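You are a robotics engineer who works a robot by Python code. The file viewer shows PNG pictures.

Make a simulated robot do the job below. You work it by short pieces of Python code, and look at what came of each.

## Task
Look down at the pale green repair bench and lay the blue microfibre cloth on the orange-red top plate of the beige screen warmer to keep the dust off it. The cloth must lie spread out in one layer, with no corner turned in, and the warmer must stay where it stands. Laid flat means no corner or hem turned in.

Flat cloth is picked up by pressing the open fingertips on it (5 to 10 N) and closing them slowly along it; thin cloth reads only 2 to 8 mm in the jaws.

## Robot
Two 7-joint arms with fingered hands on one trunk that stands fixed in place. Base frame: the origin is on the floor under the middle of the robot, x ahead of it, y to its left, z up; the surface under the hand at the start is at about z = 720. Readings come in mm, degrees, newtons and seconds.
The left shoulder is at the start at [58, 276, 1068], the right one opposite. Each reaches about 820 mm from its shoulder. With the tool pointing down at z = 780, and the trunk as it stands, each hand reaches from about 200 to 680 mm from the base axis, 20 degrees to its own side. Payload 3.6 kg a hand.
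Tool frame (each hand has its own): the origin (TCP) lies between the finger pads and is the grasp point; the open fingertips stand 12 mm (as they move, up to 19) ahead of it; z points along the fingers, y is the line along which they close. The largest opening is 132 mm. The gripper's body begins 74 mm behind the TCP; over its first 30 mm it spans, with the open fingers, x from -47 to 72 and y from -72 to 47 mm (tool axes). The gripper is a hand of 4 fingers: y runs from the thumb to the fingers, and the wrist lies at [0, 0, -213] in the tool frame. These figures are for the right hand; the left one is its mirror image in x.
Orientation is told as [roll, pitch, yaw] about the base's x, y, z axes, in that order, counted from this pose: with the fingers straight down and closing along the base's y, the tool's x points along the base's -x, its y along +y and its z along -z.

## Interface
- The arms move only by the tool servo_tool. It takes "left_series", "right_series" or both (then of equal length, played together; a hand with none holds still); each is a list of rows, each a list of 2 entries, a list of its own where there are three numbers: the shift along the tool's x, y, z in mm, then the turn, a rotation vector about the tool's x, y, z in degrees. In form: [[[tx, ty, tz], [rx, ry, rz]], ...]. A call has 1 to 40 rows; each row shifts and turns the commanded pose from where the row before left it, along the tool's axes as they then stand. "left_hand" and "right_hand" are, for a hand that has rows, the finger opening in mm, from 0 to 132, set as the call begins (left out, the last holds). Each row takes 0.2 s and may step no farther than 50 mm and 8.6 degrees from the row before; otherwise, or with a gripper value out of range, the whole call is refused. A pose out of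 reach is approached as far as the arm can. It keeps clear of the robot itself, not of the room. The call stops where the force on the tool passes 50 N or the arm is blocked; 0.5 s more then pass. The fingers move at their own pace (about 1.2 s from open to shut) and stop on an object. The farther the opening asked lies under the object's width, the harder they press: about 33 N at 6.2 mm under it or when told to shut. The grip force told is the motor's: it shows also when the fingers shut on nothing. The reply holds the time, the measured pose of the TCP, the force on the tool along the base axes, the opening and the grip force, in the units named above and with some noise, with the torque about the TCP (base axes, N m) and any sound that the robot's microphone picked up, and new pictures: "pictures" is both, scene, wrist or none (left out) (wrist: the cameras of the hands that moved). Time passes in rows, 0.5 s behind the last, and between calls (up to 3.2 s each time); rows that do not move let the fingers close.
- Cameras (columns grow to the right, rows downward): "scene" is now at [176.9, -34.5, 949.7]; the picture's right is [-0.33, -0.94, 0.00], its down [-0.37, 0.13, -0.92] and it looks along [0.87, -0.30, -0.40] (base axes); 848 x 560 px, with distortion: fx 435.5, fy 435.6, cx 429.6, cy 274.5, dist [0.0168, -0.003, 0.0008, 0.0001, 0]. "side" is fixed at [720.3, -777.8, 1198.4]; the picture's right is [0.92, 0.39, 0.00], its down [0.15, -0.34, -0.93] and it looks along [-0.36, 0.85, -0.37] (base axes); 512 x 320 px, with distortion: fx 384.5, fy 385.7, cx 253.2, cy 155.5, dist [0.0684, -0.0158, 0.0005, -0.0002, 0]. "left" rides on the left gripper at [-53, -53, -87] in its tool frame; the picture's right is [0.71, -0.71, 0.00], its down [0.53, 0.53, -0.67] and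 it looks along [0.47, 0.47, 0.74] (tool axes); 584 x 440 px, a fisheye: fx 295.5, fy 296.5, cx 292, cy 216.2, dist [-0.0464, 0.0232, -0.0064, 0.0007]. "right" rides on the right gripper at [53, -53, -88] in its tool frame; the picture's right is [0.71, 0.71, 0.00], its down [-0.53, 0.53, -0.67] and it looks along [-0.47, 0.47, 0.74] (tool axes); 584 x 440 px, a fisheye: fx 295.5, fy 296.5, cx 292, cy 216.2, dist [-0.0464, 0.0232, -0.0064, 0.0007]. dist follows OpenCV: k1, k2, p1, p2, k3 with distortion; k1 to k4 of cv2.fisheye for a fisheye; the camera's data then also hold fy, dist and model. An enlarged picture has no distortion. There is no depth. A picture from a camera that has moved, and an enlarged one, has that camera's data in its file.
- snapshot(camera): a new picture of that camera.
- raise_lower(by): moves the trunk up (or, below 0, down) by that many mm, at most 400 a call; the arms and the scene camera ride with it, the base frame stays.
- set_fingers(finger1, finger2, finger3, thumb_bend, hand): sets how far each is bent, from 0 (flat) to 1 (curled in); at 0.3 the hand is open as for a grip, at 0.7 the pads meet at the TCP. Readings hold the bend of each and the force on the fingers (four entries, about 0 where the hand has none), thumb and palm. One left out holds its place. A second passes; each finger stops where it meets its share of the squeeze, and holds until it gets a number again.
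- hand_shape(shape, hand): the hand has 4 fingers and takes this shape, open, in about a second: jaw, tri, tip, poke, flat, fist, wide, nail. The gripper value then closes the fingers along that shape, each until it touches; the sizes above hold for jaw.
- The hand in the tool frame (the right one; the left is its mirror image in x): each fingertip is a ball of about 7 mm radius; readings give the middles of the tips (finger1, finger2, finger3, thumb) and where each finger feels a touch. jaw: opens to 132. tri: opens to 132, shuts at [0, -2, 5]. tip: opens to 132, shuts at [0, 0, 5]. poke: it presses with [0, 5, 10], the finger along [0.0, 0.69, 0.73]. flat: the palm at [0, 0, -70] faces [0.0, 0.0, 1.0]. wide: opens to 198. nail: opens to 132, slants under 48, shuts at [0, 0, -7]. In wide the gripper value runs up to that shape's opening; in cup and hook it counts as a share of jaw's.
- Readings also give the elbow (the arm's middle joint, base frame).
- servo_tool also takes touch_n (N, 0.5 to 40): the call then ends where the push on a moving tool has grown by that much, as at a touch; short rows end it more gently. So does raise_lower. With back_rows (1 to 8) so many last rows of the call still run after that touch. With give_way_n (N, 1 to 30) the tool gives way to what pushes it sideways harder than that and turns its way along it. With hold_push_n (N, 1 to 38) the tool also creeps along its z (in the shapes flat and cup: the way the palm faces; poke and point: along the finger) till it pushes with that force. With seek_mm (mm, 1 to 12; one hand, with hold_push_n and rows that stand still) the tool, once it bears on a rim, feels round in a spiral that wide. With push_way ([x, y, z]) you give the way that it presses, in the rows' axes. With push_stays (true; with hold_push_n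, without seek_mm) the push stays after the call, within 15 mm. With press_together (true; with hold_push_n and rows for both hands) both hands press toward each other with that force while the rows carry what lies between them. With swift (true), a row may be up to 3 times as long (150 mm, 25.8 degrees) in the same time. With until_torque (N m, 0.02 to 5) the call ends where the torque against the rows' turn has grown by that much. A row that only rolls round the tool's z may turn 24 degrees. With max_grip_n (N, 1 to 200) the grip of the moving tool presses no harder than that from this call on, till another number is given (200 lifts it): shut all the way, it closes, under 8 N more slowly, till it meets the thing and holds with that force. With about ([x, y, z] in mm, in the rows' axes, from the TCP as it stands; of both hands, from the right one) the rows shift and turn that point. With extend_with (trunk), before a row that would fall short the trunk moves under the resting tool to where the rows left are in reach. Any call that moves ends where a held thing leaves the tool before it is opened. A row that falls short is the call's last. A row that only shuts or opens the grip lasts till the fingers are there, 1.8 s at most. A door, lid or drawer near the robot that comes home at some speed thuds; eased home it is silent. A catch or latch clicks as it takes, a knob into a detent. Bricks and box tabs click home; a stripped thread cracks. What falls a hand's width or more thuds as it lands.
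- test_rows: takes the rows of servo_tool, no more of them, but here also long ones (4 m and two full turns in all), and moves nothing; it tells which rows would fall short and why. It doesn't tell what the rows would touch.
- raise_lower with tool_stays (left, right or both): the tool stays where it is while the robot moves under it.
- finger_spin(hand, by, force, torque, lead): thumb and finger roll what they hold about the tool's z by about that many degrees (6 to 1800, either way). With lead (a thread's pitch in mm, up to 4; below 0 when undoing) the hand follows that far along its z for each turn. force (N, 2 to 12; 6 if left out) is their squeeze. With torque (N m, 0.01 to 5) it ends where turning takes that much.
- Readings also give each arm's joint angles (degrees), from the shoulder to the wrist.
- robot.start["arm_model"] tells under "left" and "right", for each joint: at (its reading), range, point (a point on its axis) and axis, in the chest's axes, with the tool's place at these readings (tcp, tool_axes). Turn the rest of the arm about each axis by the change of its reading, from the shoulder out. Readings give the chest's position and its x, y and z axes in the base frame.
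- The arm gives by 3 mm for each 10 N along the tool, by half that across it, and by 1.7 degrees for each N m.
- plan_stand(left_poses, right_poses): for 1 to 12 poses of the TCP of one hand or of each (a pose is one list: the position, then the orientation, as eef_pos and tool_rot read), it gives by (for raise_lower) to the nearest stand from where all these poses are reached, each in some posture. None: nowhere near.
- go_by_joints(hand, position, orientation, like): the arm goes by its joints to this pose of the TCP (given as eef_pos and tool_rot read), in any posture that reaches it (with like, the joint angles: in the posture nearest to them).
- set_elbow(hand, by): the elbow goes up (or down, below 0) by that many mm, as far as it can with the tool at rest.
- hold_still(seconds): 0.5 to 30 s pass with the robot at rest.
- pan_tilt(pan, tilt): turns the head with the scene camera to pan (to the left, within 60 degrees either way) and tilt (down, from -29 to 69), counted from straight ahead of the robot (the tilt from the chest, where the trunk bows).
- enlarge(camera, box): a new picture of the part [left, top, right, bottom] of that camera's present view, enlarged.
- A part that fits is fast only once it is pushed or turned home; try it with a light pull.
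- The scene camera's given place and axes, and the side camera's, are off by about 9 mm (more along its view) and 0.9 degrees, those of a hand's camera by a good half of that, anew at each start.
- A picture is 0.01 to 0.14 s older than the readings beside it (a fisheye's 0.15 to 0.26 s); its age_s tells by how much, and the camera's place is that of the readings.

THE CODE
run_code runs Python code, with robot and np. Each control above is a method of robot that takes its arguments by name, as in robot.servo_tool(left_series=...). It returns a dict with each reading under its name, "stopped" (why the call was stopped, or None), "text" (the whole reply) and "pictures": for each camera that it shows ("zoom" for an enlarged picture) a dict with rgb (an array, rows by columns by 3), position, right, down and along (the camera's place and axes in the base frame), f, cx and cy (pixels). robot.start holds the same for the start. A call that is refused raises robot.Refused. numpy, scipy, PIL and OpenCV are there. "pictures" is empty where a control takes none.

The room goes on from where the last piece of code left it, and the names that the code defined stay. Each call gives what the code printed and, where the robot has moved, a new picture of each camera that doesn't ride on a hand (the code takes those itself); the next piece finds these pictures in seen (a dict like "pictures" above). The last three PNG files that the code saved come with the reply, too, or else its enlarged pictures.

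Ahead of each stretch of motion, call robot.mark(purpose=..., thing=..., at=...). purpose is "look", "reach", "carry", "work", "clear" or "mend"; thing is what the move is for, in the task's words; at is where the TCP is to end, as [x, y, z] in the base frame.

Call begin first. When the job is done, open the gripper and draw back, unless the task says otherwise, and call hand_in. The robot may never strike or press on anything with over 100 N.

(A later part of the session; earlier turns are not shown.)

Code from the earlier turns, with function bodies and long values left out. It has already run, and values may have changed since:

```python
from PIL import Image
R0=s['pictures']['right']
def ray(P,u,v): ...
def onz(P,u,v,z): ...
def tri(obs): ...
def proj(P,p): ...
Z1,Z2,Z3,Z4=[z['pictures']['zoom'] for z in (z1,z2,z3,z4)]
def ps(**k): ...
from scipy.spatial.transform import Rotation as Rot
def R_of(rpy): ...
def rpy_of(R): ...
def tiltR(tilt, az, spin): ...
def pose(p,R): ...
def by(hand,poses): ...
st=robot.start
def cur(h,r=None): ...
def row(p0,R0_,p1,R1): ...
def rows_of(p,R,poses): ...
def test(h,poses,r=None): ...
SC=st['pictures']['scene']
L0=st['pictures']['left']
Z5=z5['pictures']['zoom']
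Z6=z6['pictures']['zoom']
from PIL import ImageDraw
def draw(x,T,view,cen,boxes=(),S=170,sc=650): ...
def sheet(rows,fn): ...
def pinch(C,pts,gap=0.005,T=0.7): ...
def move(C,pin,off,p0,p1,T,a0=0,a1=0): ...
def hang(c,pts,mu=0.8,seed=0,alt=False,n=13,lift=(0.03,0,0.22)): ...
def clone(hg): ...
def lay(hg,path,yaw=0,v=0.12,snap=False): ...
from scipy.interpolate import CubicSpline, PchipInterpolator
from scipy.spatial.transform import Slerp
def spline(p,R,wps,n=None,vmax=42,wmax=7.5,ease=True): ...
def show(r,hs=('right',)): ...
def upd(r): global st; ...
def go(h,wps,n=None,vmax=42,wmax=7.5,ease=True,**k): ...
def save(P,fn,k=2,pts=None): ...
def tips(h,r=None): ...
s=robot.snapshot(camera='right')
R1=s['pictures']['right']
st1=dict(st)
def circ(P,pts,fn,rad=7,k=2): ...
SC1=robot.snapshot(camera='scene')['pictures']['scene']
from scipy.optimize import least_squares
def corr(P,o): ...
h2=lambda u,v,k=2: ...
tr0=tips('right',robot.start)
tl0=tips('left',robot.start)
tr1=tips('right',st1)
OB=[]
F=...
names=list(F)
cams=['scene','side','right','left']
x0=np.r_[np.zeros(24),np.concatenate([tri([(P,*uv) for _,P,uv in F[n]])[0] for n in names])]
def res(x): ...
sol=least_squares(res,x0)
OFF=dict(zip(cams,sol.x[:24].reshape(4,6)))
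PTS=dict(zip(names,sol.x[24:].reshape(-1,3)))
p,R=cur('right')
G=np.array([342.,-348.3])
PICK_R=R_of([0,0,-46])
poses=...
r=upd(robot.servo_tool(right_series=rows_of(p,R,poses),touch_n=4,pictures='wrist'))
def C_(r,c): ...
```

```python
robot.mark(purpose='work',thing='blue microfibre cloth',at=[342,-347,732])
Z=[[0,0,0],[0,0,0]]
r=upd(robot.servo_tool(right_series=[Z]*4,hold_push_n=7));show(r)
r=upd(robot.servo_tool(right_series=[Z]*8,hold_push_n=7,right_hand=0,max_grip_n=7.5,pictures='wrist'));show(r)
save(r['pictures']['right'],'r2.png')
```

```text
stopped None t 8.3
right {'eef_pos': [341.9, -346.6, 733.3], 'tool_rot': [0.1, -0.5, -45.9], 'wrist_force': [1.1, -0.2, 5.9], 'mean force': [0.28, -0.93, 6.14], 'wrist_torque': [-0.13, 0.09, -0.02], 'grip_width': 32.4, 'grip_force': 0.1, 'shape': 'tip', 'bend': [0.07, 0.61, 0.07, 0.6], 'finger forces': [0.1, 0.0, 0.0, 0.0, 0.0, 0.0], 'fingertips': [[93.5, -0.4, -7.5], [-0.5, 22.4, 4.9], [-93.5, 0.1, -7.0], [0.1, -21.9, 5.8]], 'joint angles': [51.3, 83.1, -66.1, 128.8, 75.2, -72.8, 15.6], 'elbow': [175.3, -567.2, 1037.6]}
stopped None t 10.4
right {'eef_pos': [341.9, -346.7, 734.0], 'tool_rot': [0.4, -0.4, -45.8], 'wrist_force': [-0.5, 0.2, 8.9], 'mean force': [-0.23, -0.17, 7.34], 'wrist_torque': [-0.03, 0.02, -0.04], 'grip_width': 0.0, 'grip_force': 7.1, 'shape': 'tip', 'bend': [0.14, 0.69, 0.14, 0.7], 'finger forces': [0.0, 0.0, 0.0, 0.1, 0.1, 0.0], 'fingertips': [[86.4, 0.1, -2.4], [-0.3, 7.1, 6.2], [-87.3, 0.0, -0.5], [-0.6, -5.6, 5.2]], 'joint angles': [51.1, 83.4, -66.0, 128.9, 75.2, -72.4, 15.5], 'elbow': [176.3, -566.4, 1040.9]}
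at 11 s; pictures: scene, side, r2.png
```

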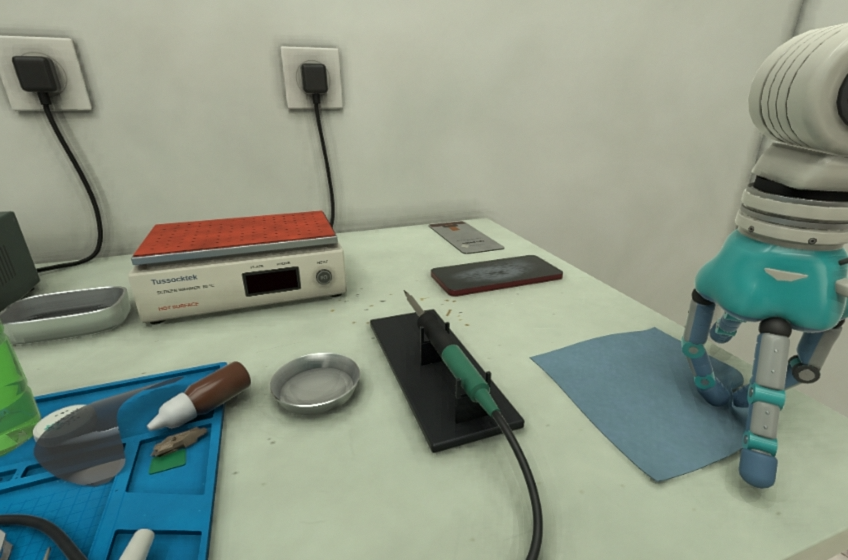

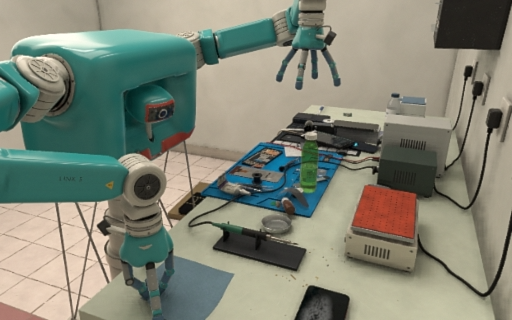

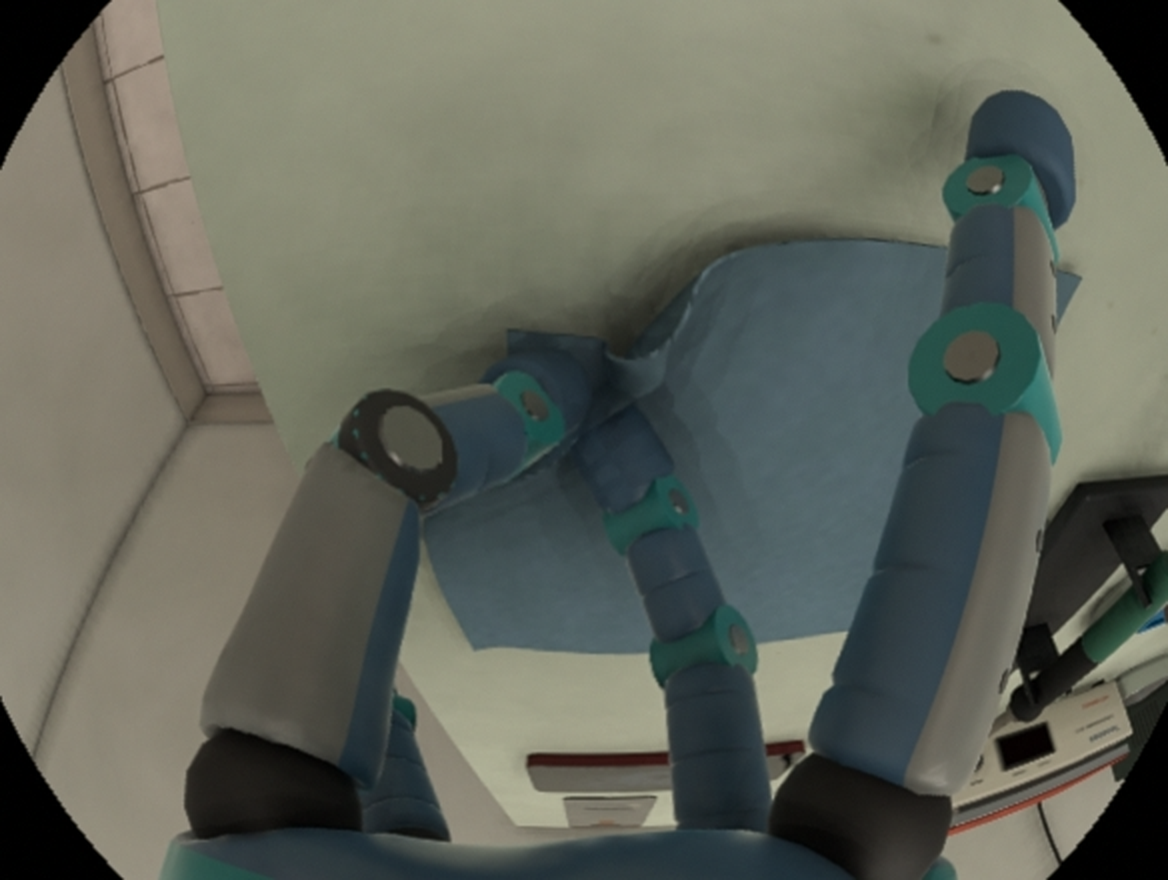

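```python
za=robot.enlarge(camera='right',box=[220,110,380,260]);zb=robot.enlarge(camera='scene',box=[660,330,820,450])
```

```text
at 14 s; pictures: 140_zoom.png, 141_zoom.png
```

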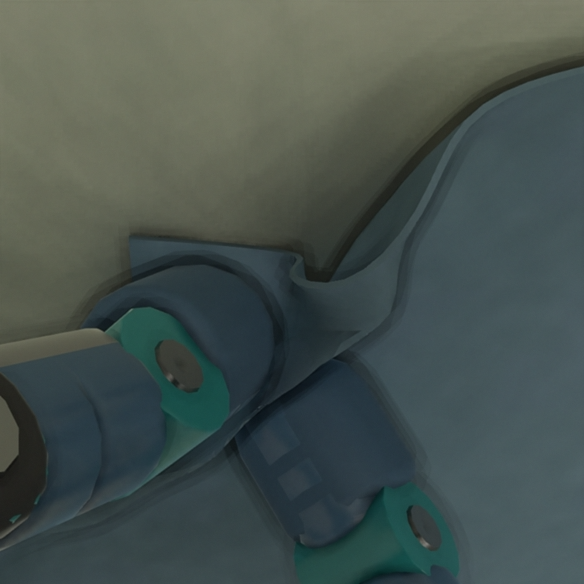

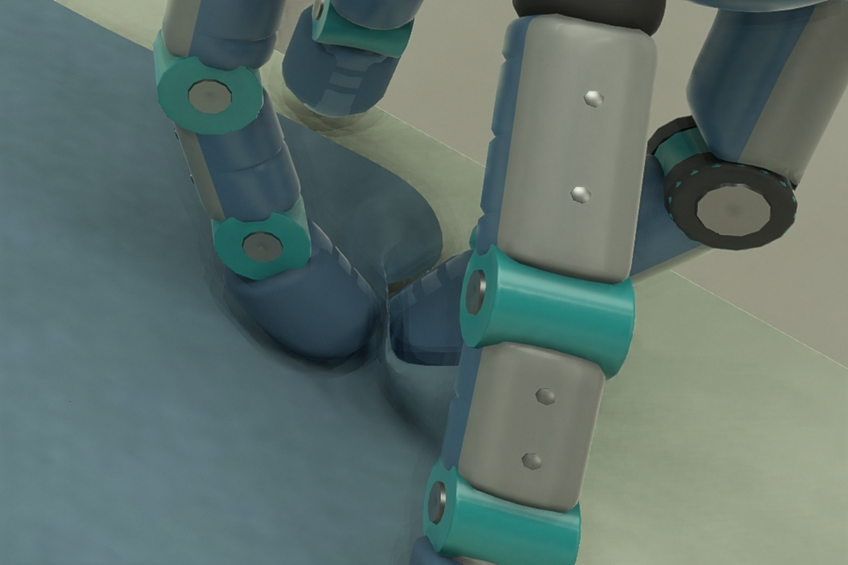

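```python
robot.mark(purpose='carry',thing='blue microfibre cloth',at=[405,-285,940])
PICK_R=R_of([0,0,-46])
r=go('right',[((346,-343,765),PICK_R),((375,-315,850),PICK_R),((405,-285,940),PICK_R)],vmax=20,max_grip_n=12,pictures='wrist')
save(r['pictures']['right'],'r2.png')
```

```text
stopped None t 17.6
right {'eef_pos': [406.1, -286.7, 936.3], 'tool_rot': [0.0, 0.3, -46.0], 'wrist_force': [0.0, -0.4, 0.3], 'wrist_torque': [0.03, 0.03, -0.03], 'grip_width': 0.0, 'grip_force': 12.0, 'shape': 'tip', 'bend': [0.27, 0.69, 0.27, 0.7], 'finger forces': [0.0, 0.0, 0.0, 0.0, 0.0, 0.0], 'fingertips': [[76.1, 0.3, 3.8], [-0.3, 7.1, 6.2], [-75.8, 0.1, 4.0], [-0.6, -5.6, 5.2]], 'joint angles': [78.5, 74.7, -53.4, 117.6, 102.1, -99.2, 18.0], 'elbow': [248.9, -520.2, 1100.6]}
at 18 s; pictures: scene, side, r2.png
```

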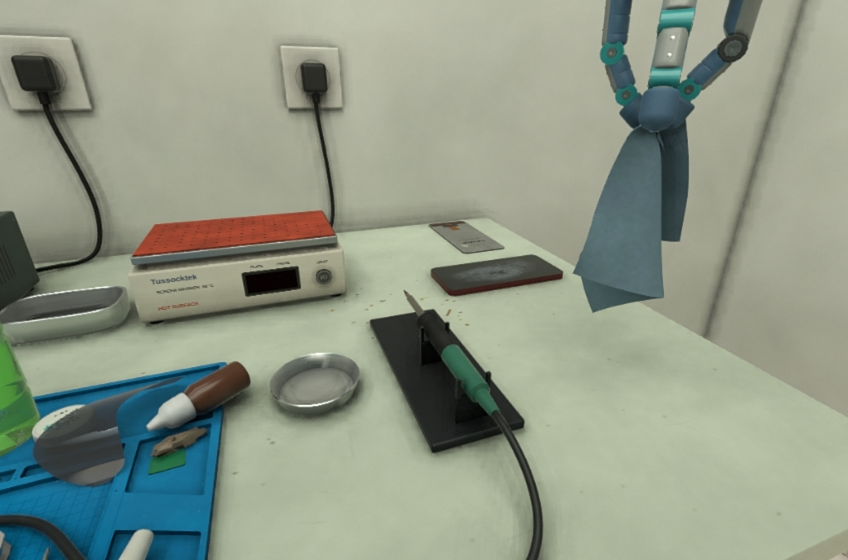

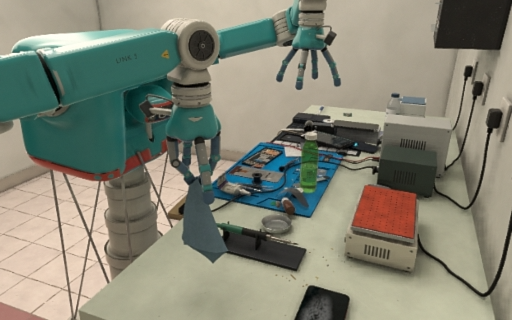

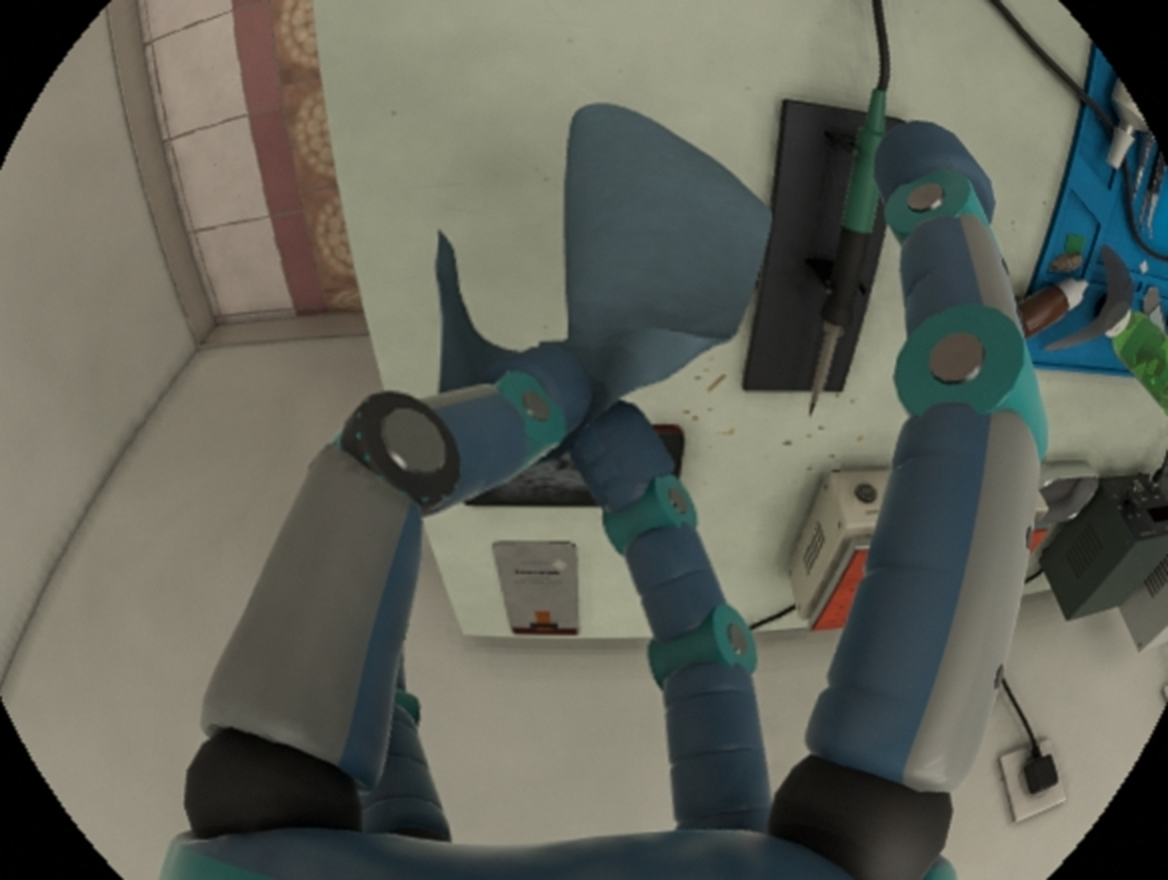

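```python
za=robot.enlarge(camera='scene',box=[500,70,780,330]);zb=robot.enlarge(camera='side',box=[140,150,270,275]);zc=robot.enlarge(camera='right',box=[190,30,420,260])
A_,B_,Cc=[z['pictures']['zoom'] for z in (za,zb,zc)]
save(A_,'a0.png',1);save(B_,'a1.png',2);save(Cc,'a2.png',1.3);st2=dict(st)
```

```text
at 21 s; pictures: a0.png, a1.png, a2.png
```

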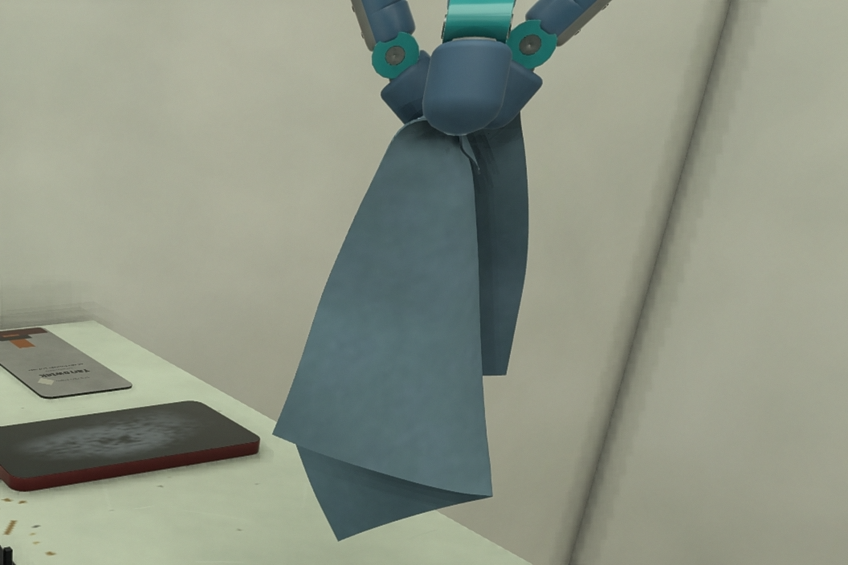

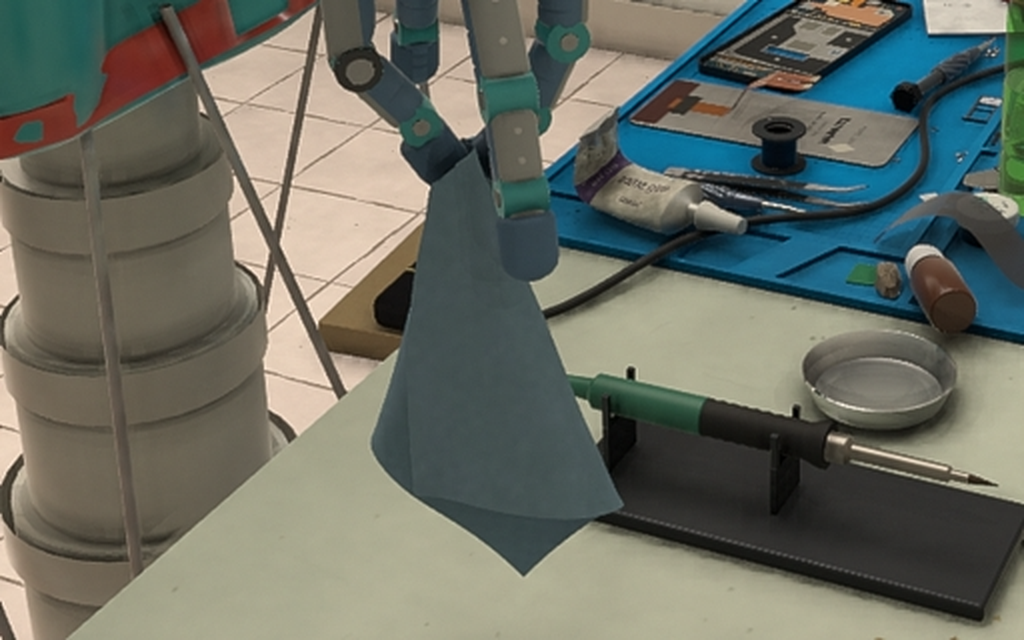

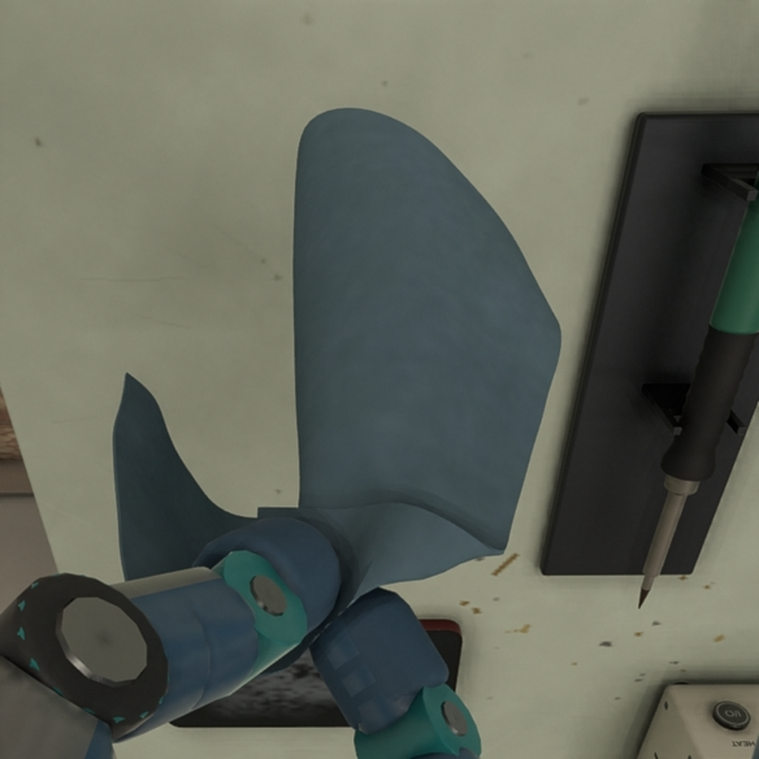

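```python
a_,b_,c_=corr(A_,OFF['scene']),corr(B_,OFF['side']),corr(Cc,OFF['right'])
p,R=cur('right');print('tcp',p)
for n,obs in dict(NL=[(a_,273,434),(c_,*h2(560,335,1.3))],FR=[(a_,507,375),(b_,*h2(410,492)),(c_,*h2(127,373,1.3))],FL=[(a_,338,541),(b_,*h2(523,576))],foldL=[(a_,492,496),(b_,*h2(372,443)),(c_,*h2(335,110,1.3))],shoulder=[(a_,403,126),(c_,*h2(502,552,1.3))]).items():
    q,e=tri(obs);print(n,q,e,'rel',(q-p).round(),np.linalg.norm(q-p).round())
```

```text
tcp [ 406.1 -286.7  936.3]
NL [ 406.1 -231.1  826.1] [1.2, 1.2] rel [   0.   56. -110.] 123.0
FR [ 411.  -336.7  833.5] [1.6, 0.7, 1.6] rel [   5.  -50. -103.] 114.0
FL [ 419.5 -282.9  767.9] [1.3, 1.3] rel [  13.    4. -168.] 169.0
foldL [ 363.1 -286.3  811.5] [1.7, 1.7, 1.2] rel [ -43.    0. -125.] 132.0
shoulder [ 402.9 -261.   921.7] [0.3, 0.3] rel [ -3.  26. -15.] 30.0
at 21 s; pictures: none, as the robot has not moved
```

```python
def test2(LP,RP):
    pl,Rl=cur('left');pr,Rr=cur('right')
    t=robot.test_rows(left_series=rows_of(pl,Rl,LP),right_series=rows_of(pr,Rr,RP));return t['text']
HR=((470,-90,1060),tiltR(25,50,-5));HL=((470,-35,965),tiltR(80,-90,45));PL=((470,45,980),tiltR(80,-90,45))
LP=[PL,HL,((560,45,1010),tiltR(55,-45,22)),((755,55,940),tiltR(58,-32,13)),((755,55,905),tiltR(58,-32,13)),((700,55,860),tiltR(48,-32,13)),((640,55,812),tiltR(40,-32,13))]
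RP=[HR,HR,((565,-58,1000),tiltR(42,40,-45)),((760,-47,930),tiltR(58,32,-58)),((760,-47,895),tiltR(58,32,-58)),((710,-47,855),tiltR(42,30,-55)),((650,-47,812),tiltR(24,28,-50))]
for k in range(1,8): print(k,test2(LP[:k],RP[:k]).split('\nleft finger')[0][:420])
```

```text
1 every row is in reach
2 every row is in reach
3 every row is in reach
4 every row is in reach
5 every row is in reach
6 every row is in reach
7 every row is in reach
at 25 s; pictures: scene, side
```

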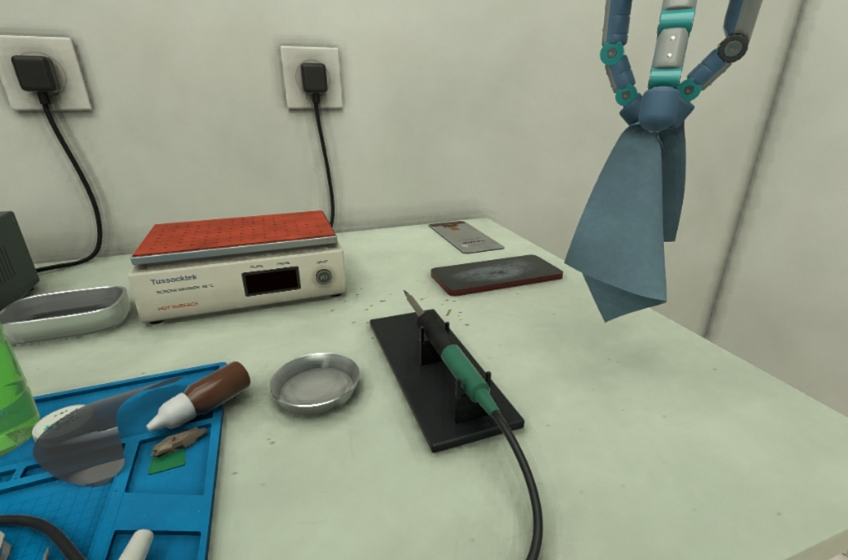

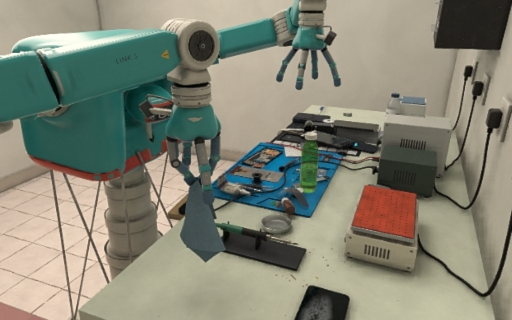

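```python
za=robot.enlarge(camera='scene',box=[500,70,780,330]);zc=robot.enlarge(camera='right',box=[190,30,420,260])
save(za['pictures']['zoom'],'a0.png',1);save(zc['pictures']['zoom'],'a2.png',1.3);print(za['text'])
```

```text
2.18 times; it has an f, cx and cy of its own
at 28 s; pictures: a0.png, a2.png
```

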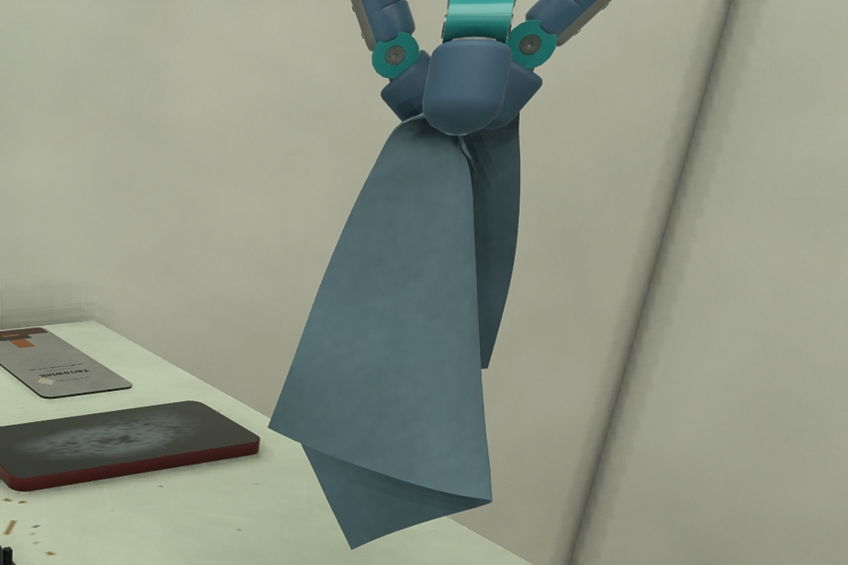

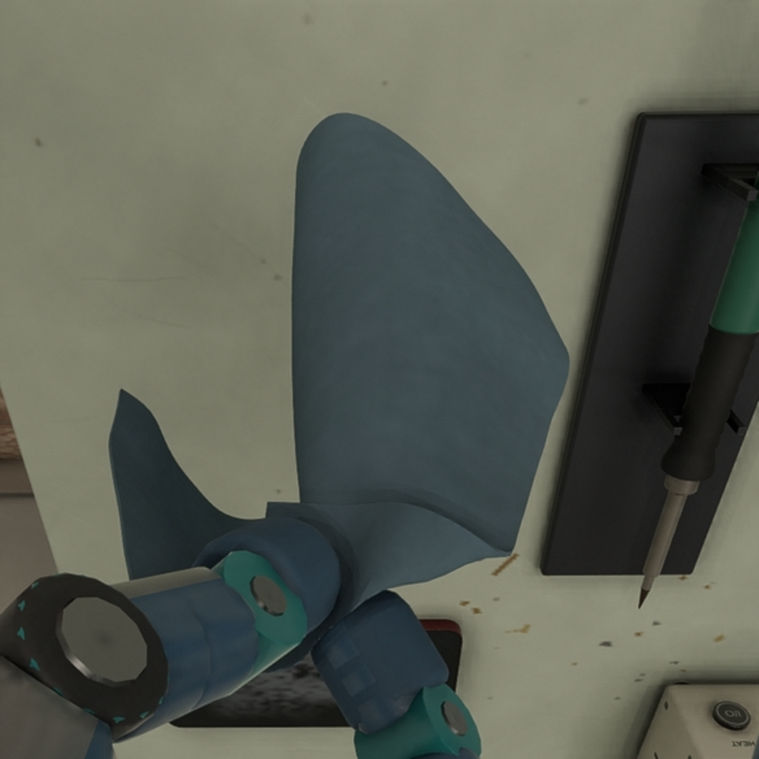

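```python
def smooth(p,R,wps,n,ts=None,prof='sin'):
    P=np.array([p]+[np.array(w[0],float) for w in wps]);Rs=Rot.from_matrix([R]+[w[1] for w in wps])
    s=np.linspace(0,1,len(P)) if ts is None else np.r_[0,ts]
    f=CubicSpline(s,P,bc_type='natural') if len(P)>2 else (lambda t:P[0]+np.outer(t,P[1]-P[0]))
    u=np.arange(1,n+1)/n;t=np.clip(0.5-0.5*np.cos(np.pi*u),0,1)
    return list(zip(f(t),Slerp(s,Rs)(t).as_matrix()))
def rows2(LW,RW,n,ts=None):
    pl,Rl=cur('left');pr,Rr=cur('right')
    return dict(left_series=rows_of(pl,Rl,smooth(pl,Rl,LW,n,ts)),right_series=rows_of(pr,Rr,smooth(pr,Rr,RW,n,ts)))
def mx(k): return {h:np.linalg.norm(np.array(v),axis=2).max(0).round(1) for h,v in k.items()}
PL=((470,55,978),tiltR(80,-90,45))
k=rows2([PL],[HR],19);print(mx(k));t=robot.test_rows(**k)['text'];print(t[:200])
assert t.startswith('every row')
robot.mark(purpose='carry',thing='blue microfibre cloth',at=[470,-90,1060])
r=upd(robot.servo_tool(**k,left_hand=70,pictures='wrist'));show(r,('left','right'))
save(r['pictures']['right'],'r2.png',1.5);save(r['pictures']['left'],'l2.png',1.5)
```

```text
{'left_series': array([9.6, 7.4]), 'right_series': array([19.9,  3.9])}
every row is in reach
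left fingertips at the last pose, as now bent (base frame): [[519.0, 59.0, 928.0], [416.0, 59.0, 928.0], [416.0, 41.0, 1029.0], [519.0, 41.0, 1029.0]]
right fingertips at the las
stopped None t 36.4
left {'eef_pos': [467.8, 55.4, 978.6], 'tool_rot': [-75.6, 44.1, 9.8], 'wrist_force': [0.3, -0.2, 1.0], 'wrist_torque': [0.0, -0.02, -0.03], 'grip_width': 70.1, 'grip_force': 0.1, 'shape': 'jaw', 'bend': [0.49, 0.49, 0.49, 0.49], 'finger forces': [0.1, 0.0, 0.0, 0.0, 0.0, 0.0], 'fingertips': [[-42.3, -0.1, 4.2], [0.6, 41.9, 4.8], [42.4, 0.3, 5.1], [0.0, -41.9, 5.3]], 'joint angles': [55.0, 51.1, -39.1, 104.0, -50.8, 45.0, -9.6], 'elbow': [278.1, 471.8, 948.3]}
right {'eef_pos': [470.9, -89.6, 1057.9], 'tool_rot': [20.9, -14.2, -7.8], 'wrist_force': [-0.1, -0.6, 0.1], 'wrist_torque': [-0.03, -0.01, -0.01], 'grip_width': 0.0, 'grip_force': 11.8, 'shape': 'tip', 'bend': [0.27, 0.69, 0.27, 0.7], 'finger forces': [0.0, 0.0, 0.0, 0.1, 0.0, 0.0], 'fingertips': [[76.1, 0.3, 3.8], [-0.3, 7.1, 6.2], [-75.8, 0.1, 4.0], [-0.6, -5.6, 5.2]], 'joint angles': [95.6, 50.2, -48.4, 103.2, 95.1, -91.7, -8.5], 'elbow': [334.7, -407.0, 1128.9]}
at 37 s; pictures: scene, side, r2.png, l2.png
```

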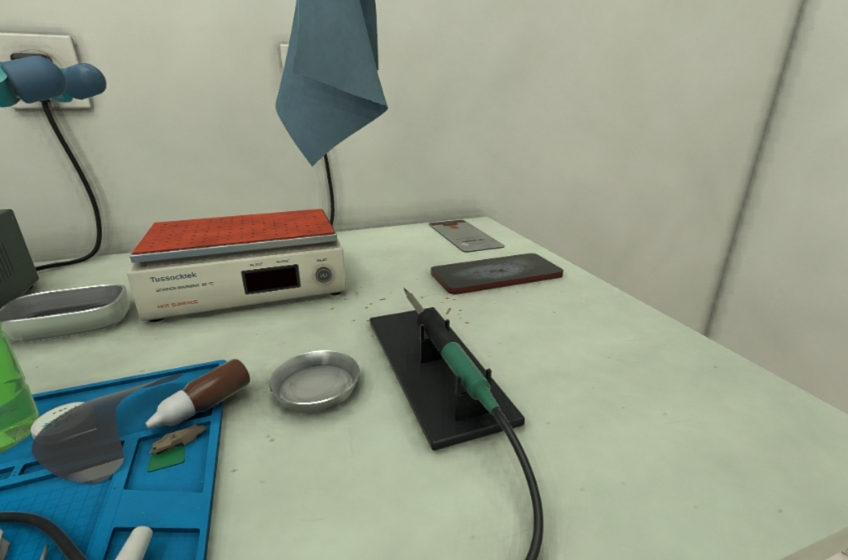

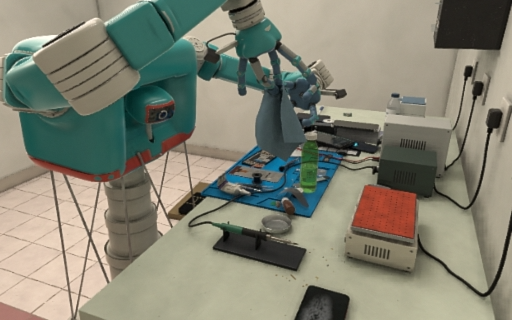

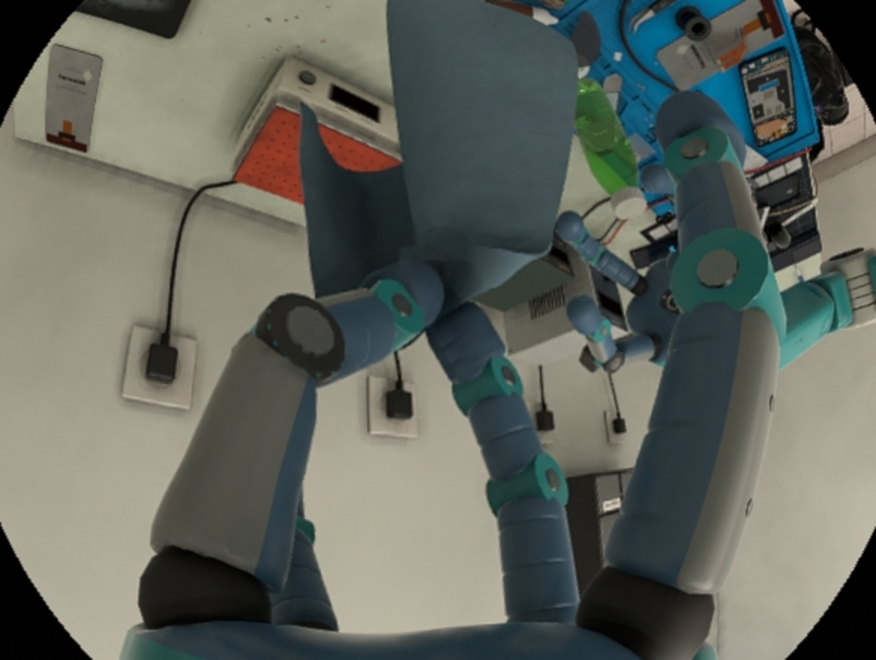

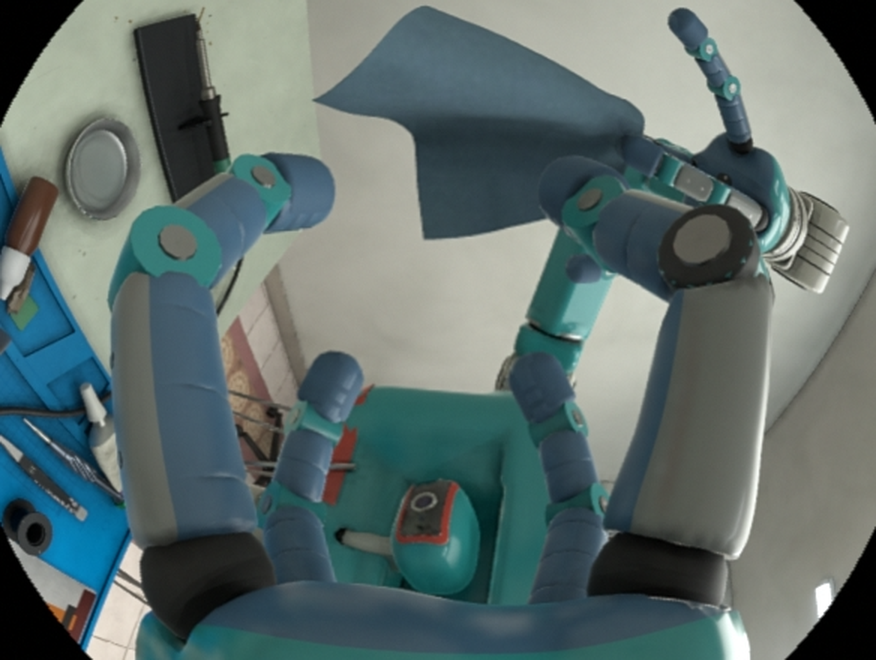

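```python
def snap(c): 
    return corr(robot.snapshot(camera=c)['pictures'][c],OFF[c])
def zoom(c,box): 
    return corr(robot.enlarge(camera=c,box=box)['pictures']['zoom'],OFF[c])
a_=zoom('scene',[200,0,460,175]);l_=zoom('left',[190,0,440,200]);c_=snap('right');b_=zoom('side',[220,50,350,170])
save(a_,'a0.png',1);save(l_,'a1.png',1.5);save(c_,'a2.png',1.5)
```

```text
at 40 s; pictures: a0.png, a1.png, a2.png
```

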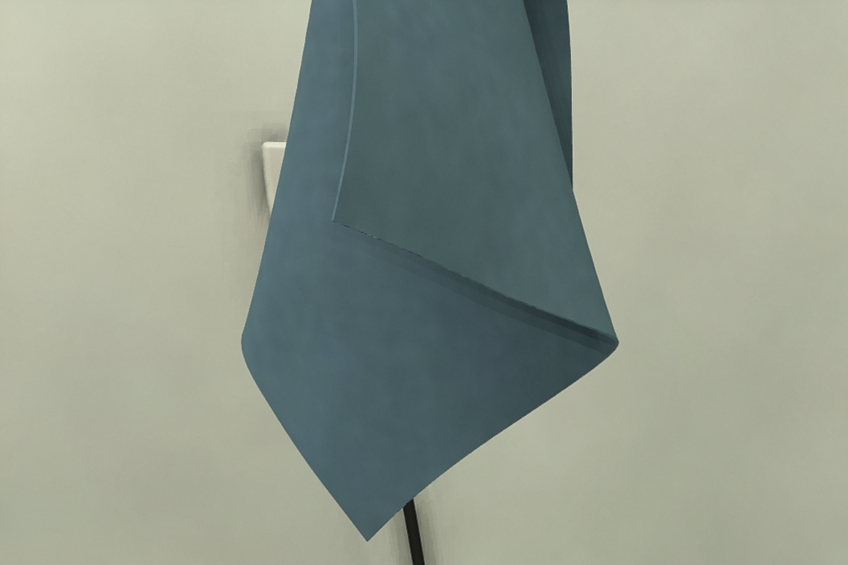

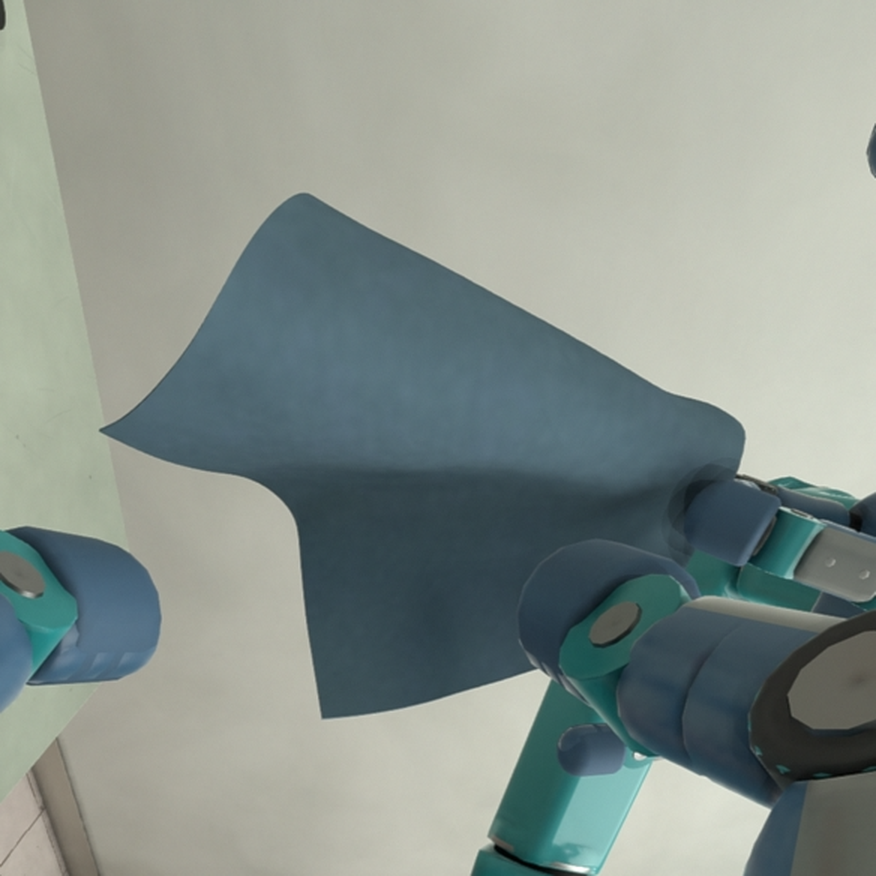

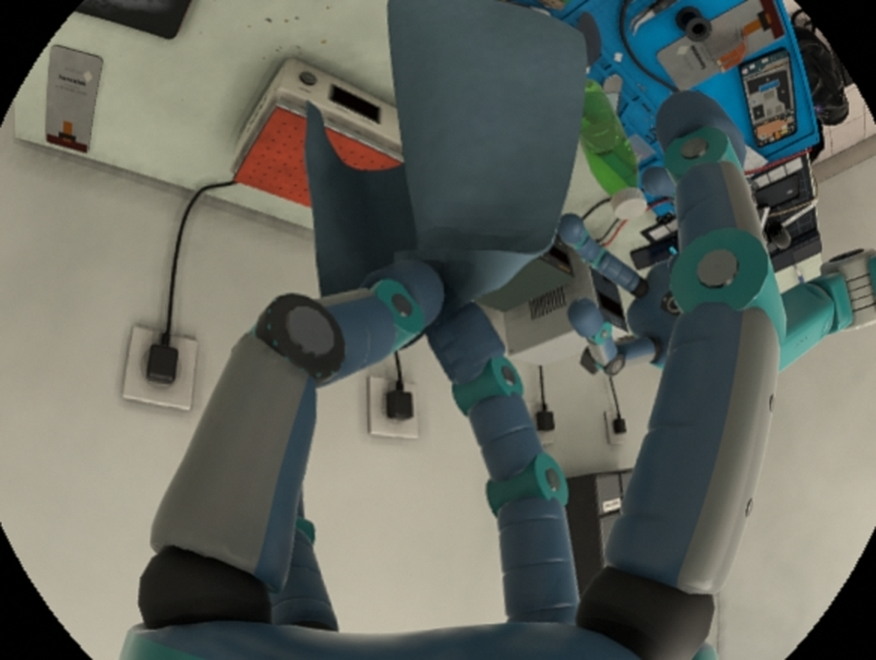

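```python
def curve3(PA,ptsA,PB,polyB):
    # for each pixel in A find the point on the polyline in B that fits best
    polyB=np.array(polyB,float);s=np.linspace(0,len(polyB)-1,300);q=np.stack([np.interp(s,np.arange(len(polyB)),polyB[:,i]) for i in (0,1)],1)
    out=[]
    for a in ptsA:
        c=[tri([(PA,*a),(PB,*b)]) for b in q[::3]];i=int(np.argmin([sum(x[1]) for x in c]));out.append(c[i][0]);print(c[i])
    return np.array(out)
NL,e=tri([(a_,332,220),(l_,*h2(322,718,1.5))]);print('NL',NL,e)
print('NL3',tri([(a_,332,220),(l_,*h2(322,718,1.5)),(c_,*h2(584,45,1.5))]))
print('FL',tri([(a_,367,541),(l_,*h2(99,431,1.5))]))
print('lower edge');E2=curve3(a_,[(380,240),(430,263),(500,296),(560,322)],l_,[h2(*x,1.5) for x in [(322,718),(311,640),(303,580),(297,525),(285,500),(260,482)]])
print('upper edge');E1=curve3(a_,[(342,170),(351,110),(356,55),(355,2)],l_,[h2(*x,1.5) for x in [(322,718),(390,711),(460,692),(535,670),(620,645)]])
print('fold R',tri([(a_,242,340),(l_,*h2(305,193,1.5))]))
```

```text
NL [413.8 -61.  952.6] [1.8, 1.8]
NL3 (array([416.5, -57.6, 954.2]), [4.6, 1.0, 4.0])
FL (array([490.3, -69.4, 891.8]), [1.5, 1.5])
lower edge
(array([440.2, -70.8, 948.8]), [0.0, 0.0])
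(array([448.2, -80.3, 945.4]), [0.0, 0.0])
(array([462.1, -95.3, 939.8]), [0.0, 0.0])
(array([ 462. , -106.8,  935.2]), [0.0, 0.0])
upper edge
(array([413.6, -62.8, 957.6]), [0.0, 0.0])
(array([414.2, -65. , 965.9]), [0.1, 0.1])
(array([414.9, -66.5, 972.9]), [0.1, 0.1])
(array([416.9, -67.3, 979.9]), [0.2, 0.2])
fold R (array([538. , -52.6, 941.9]), [12.6, 12.6])
at 40 s; pictures: none, as the robot has not moved
```

```python
a_=zoom('scene',[200,0,460,175]);l_=snap('left');c_=zoom('right',[240,0,420,180]);b_=zoom('side',[220,50,350,170])
save(a_,'a0.png',1);save(c_,'a1.png',1.5);save(b_,'a2.png',2,pts=[NL])
```

```text
at 44 s; pictures: a0.png, a1.png, a2.png
```

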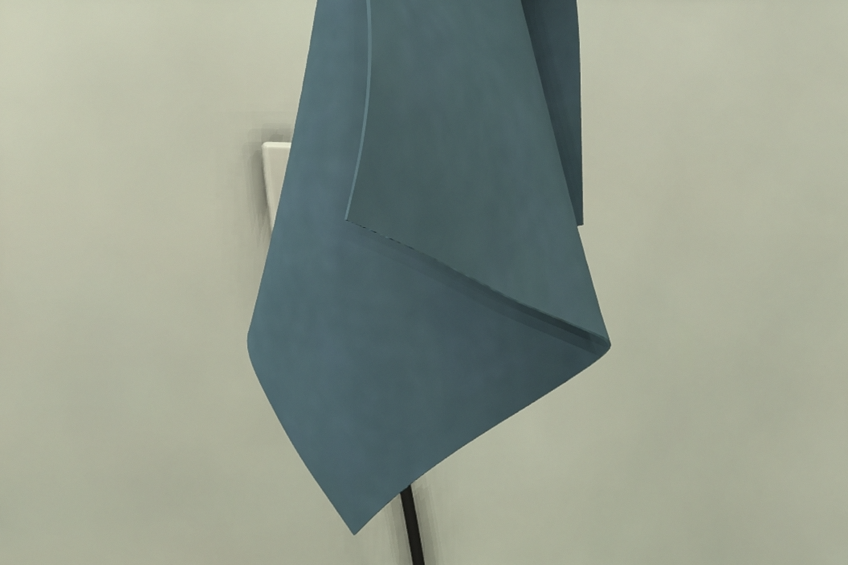

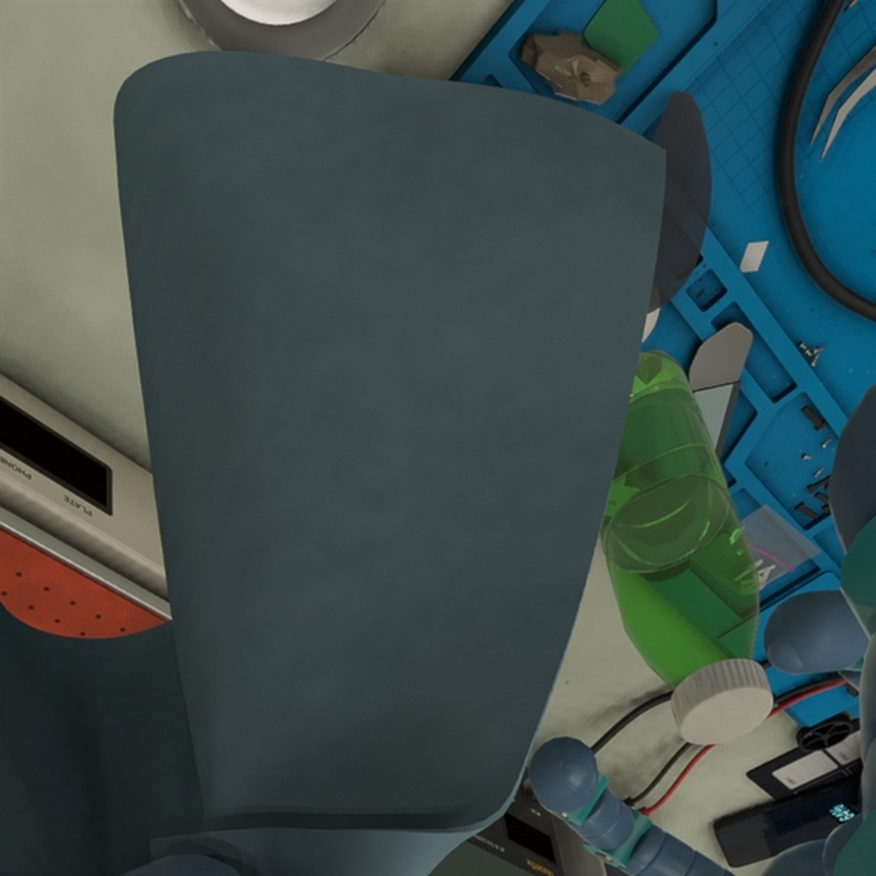

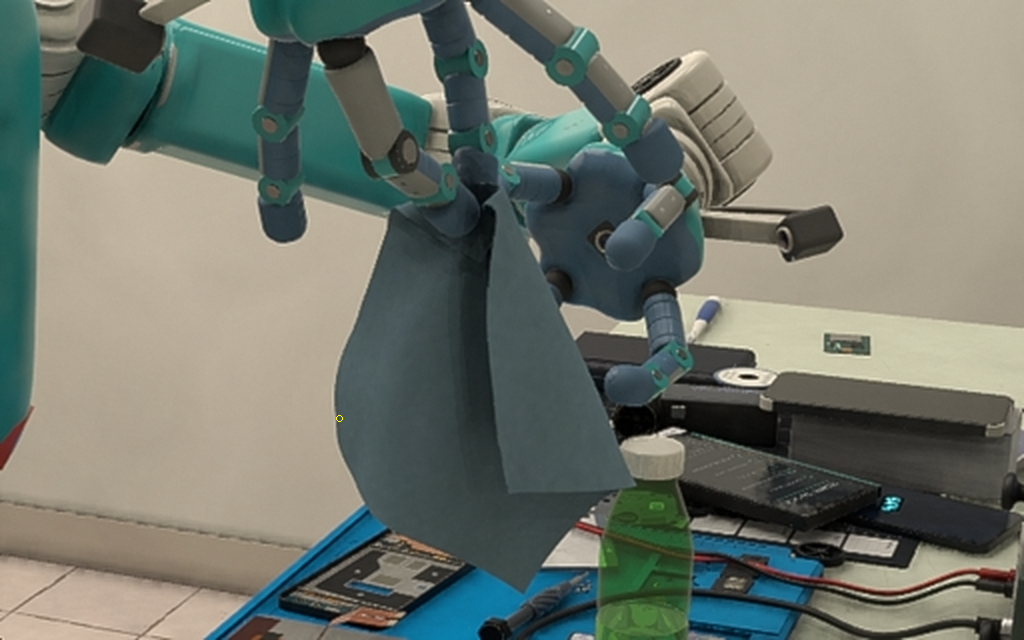

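```python
NL,e=tri([(a_,345,219),(c_,*h2(666,151,1.5))]);print('NL',NL,e)
E2=curve3(a_,[(380,233),(430,255),(500,291),(560,319),(600,339)],c_,[h2(*x,1.5) for x in [(666,151),(600,116),(540,96),(450,80),(350,66),(260,54),(200,51),(150,61),(122,85),(114,120)]])
print('upper');E1=curve3(a_,[(356,170),(365,110),(369,55),(368,2)],c_,[h2(*x,1.5) for x in [(666,151),(661,230),(643,335),(615,470),(590,590),(550,700),(505,810)]])
save(l_,'a1.png',1.5,pts=np.r_[[NL],E1,E2])
```

```text
NL [411.6 -60.8 952. ] [1.8, 1.8]
(array([416. , -67.9, 949.2]), [0.0, 0.0])
(array([421.5, -76.2, 946.3]), [0.0, 0.0])
(array([432.5, -89.4, 940.9]), [0.0, 0.0])
(array([ 443.5, -102.3,  936.1]), [0.0, 0.0])
(array([ 454.8, -112. ,  932.5]), [0.8, 0.8])
upper
(array([411.1, -63.8, 958.1]), [1.0, 1.0])
(array([411. , -66.6, 965.6]), [0.0, 0.0])
(array([412.1, -68.2, 972.7]), [0.1, 0.1])
(array([413.9, -68.9, 979.6]), [0.1, 0.1])
at 44 s; pictures: a1.png
```

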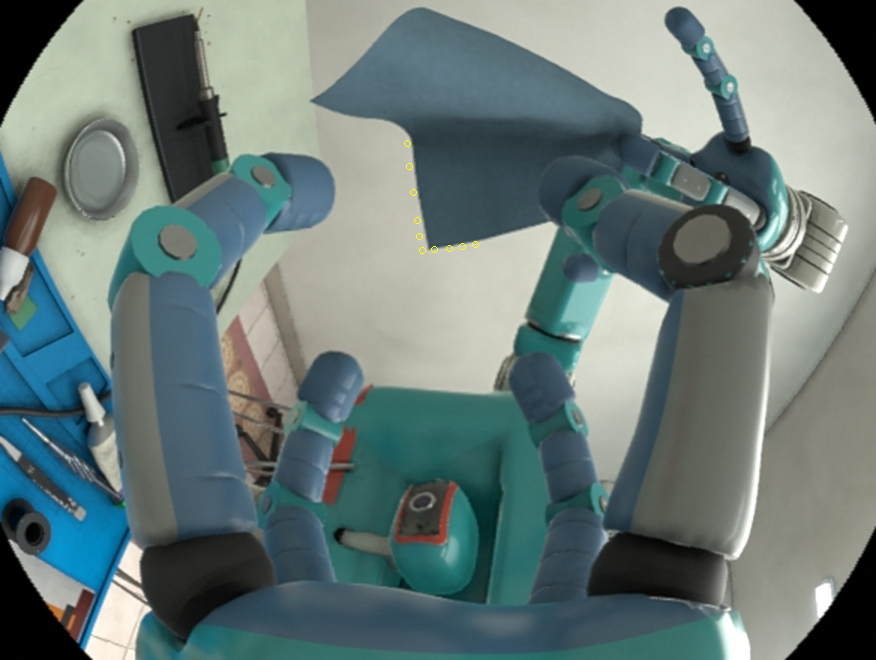

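```python
NLm=np.array([412.5,-61,953.]);e1=np.array([0.03,-0.33,0.94]);e2=np.array([0.55,-0.78,-0.30])
GL_R=tiltR(86,-58,77);ax=GL_R[:,2];print(ax,GL_R@np.array([-1,-1,0])/2**.5)
GL=NLm+17*e1+16*e2-5*ax;print(GL)
p,R=cur('left');poses=smooth(p,R,[(GL-58*ax+[3,6,0],tiltR(85,-62,73)),(GL-25*ax,GL_R),(GL,GL_R)],15,ts=[0.62,0.84,1])
print(np.array([q[0] for q in poses]).round())
k=dict(left_series=rows_of(p,R,poses));print(mx(k));t=robot.test_rows(**k)['text'];print(t[:400])
assert t.startswith('every row')
robot.mark(purpose='reach',thing='second corner of the blue microfibre cloth',at=[float(x) for x in GL])
r=upd(robot.servo_tool(**k,left_hand=58,pictures='wrist'));show(r,('left',))
l_=snap('left');c_=snap('right');save(l_,'a1.png',1.5);save(c_,'a2.png',1.5)
```

```text
[ 0.52862841 -0.84598229 -0.06975647] [8.48048096e-01 5.29919264e-01 7.85046229e-17]
[419.16685796 -74.86008853 964.52878237]
[[466.  54. 978.]
 [459.  51. 978.]
 [449.  45. 977.]
 [437.  38. 976.]
 [422.  28. 974.]
 [408.  17. 972.]
 [398.   4. 971.]
 [392. -10. 969.]
 [393. -25. 968.]
 [398. -40. 967.]
 [405. -53. 966.]
 [411. -63. 966.]
 [416. -69. 965.]
 [418. -73. 965.]
 [419. -75. 965.]]
{'left_series': array([17.8,  4.9])}
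every row is in reach
left fingertips at the last pose, as now bent (base frame): [[446.0, -63.0, 936.0], [396.0, -94.0, 936.0], [398.0, -98.0, 995.0], [449.0, -66.0, 995.0]]
stopped None t 50.7
left {'eef_pos': [419.8, -76.1, 965.6], 'tool_rot': [-84.6, 44.9, 35.7], 'wrist_force': [-0.4, 0.1, -1.0], 'wrist_torque': [-0.02, 0.01, 0.03], 'grip_width': 58.0, 'grip_force': 0.1, 'shape': 'jaw', 'bend': [0.53, 0.53, 0.53, 0.52], 'finger forces': [0.0, 0.0, 0.0, 0.0, 0.0, 0.0], 'fingertips': [[-35.2, 0.1, 5.0], [-0.2, 35.5, 4.9], [35.6, 0.5, 4.3], [1.0, -35.3, 5.4]], 'joint angles': [39.1, 16.4, -41.0, 127.4, -160.8, 49.2, 66.9], 'elbow': [246.7, 325.8, 807.4]}
at 51 s; pictures: scene, side, a1.png, a2.png
```

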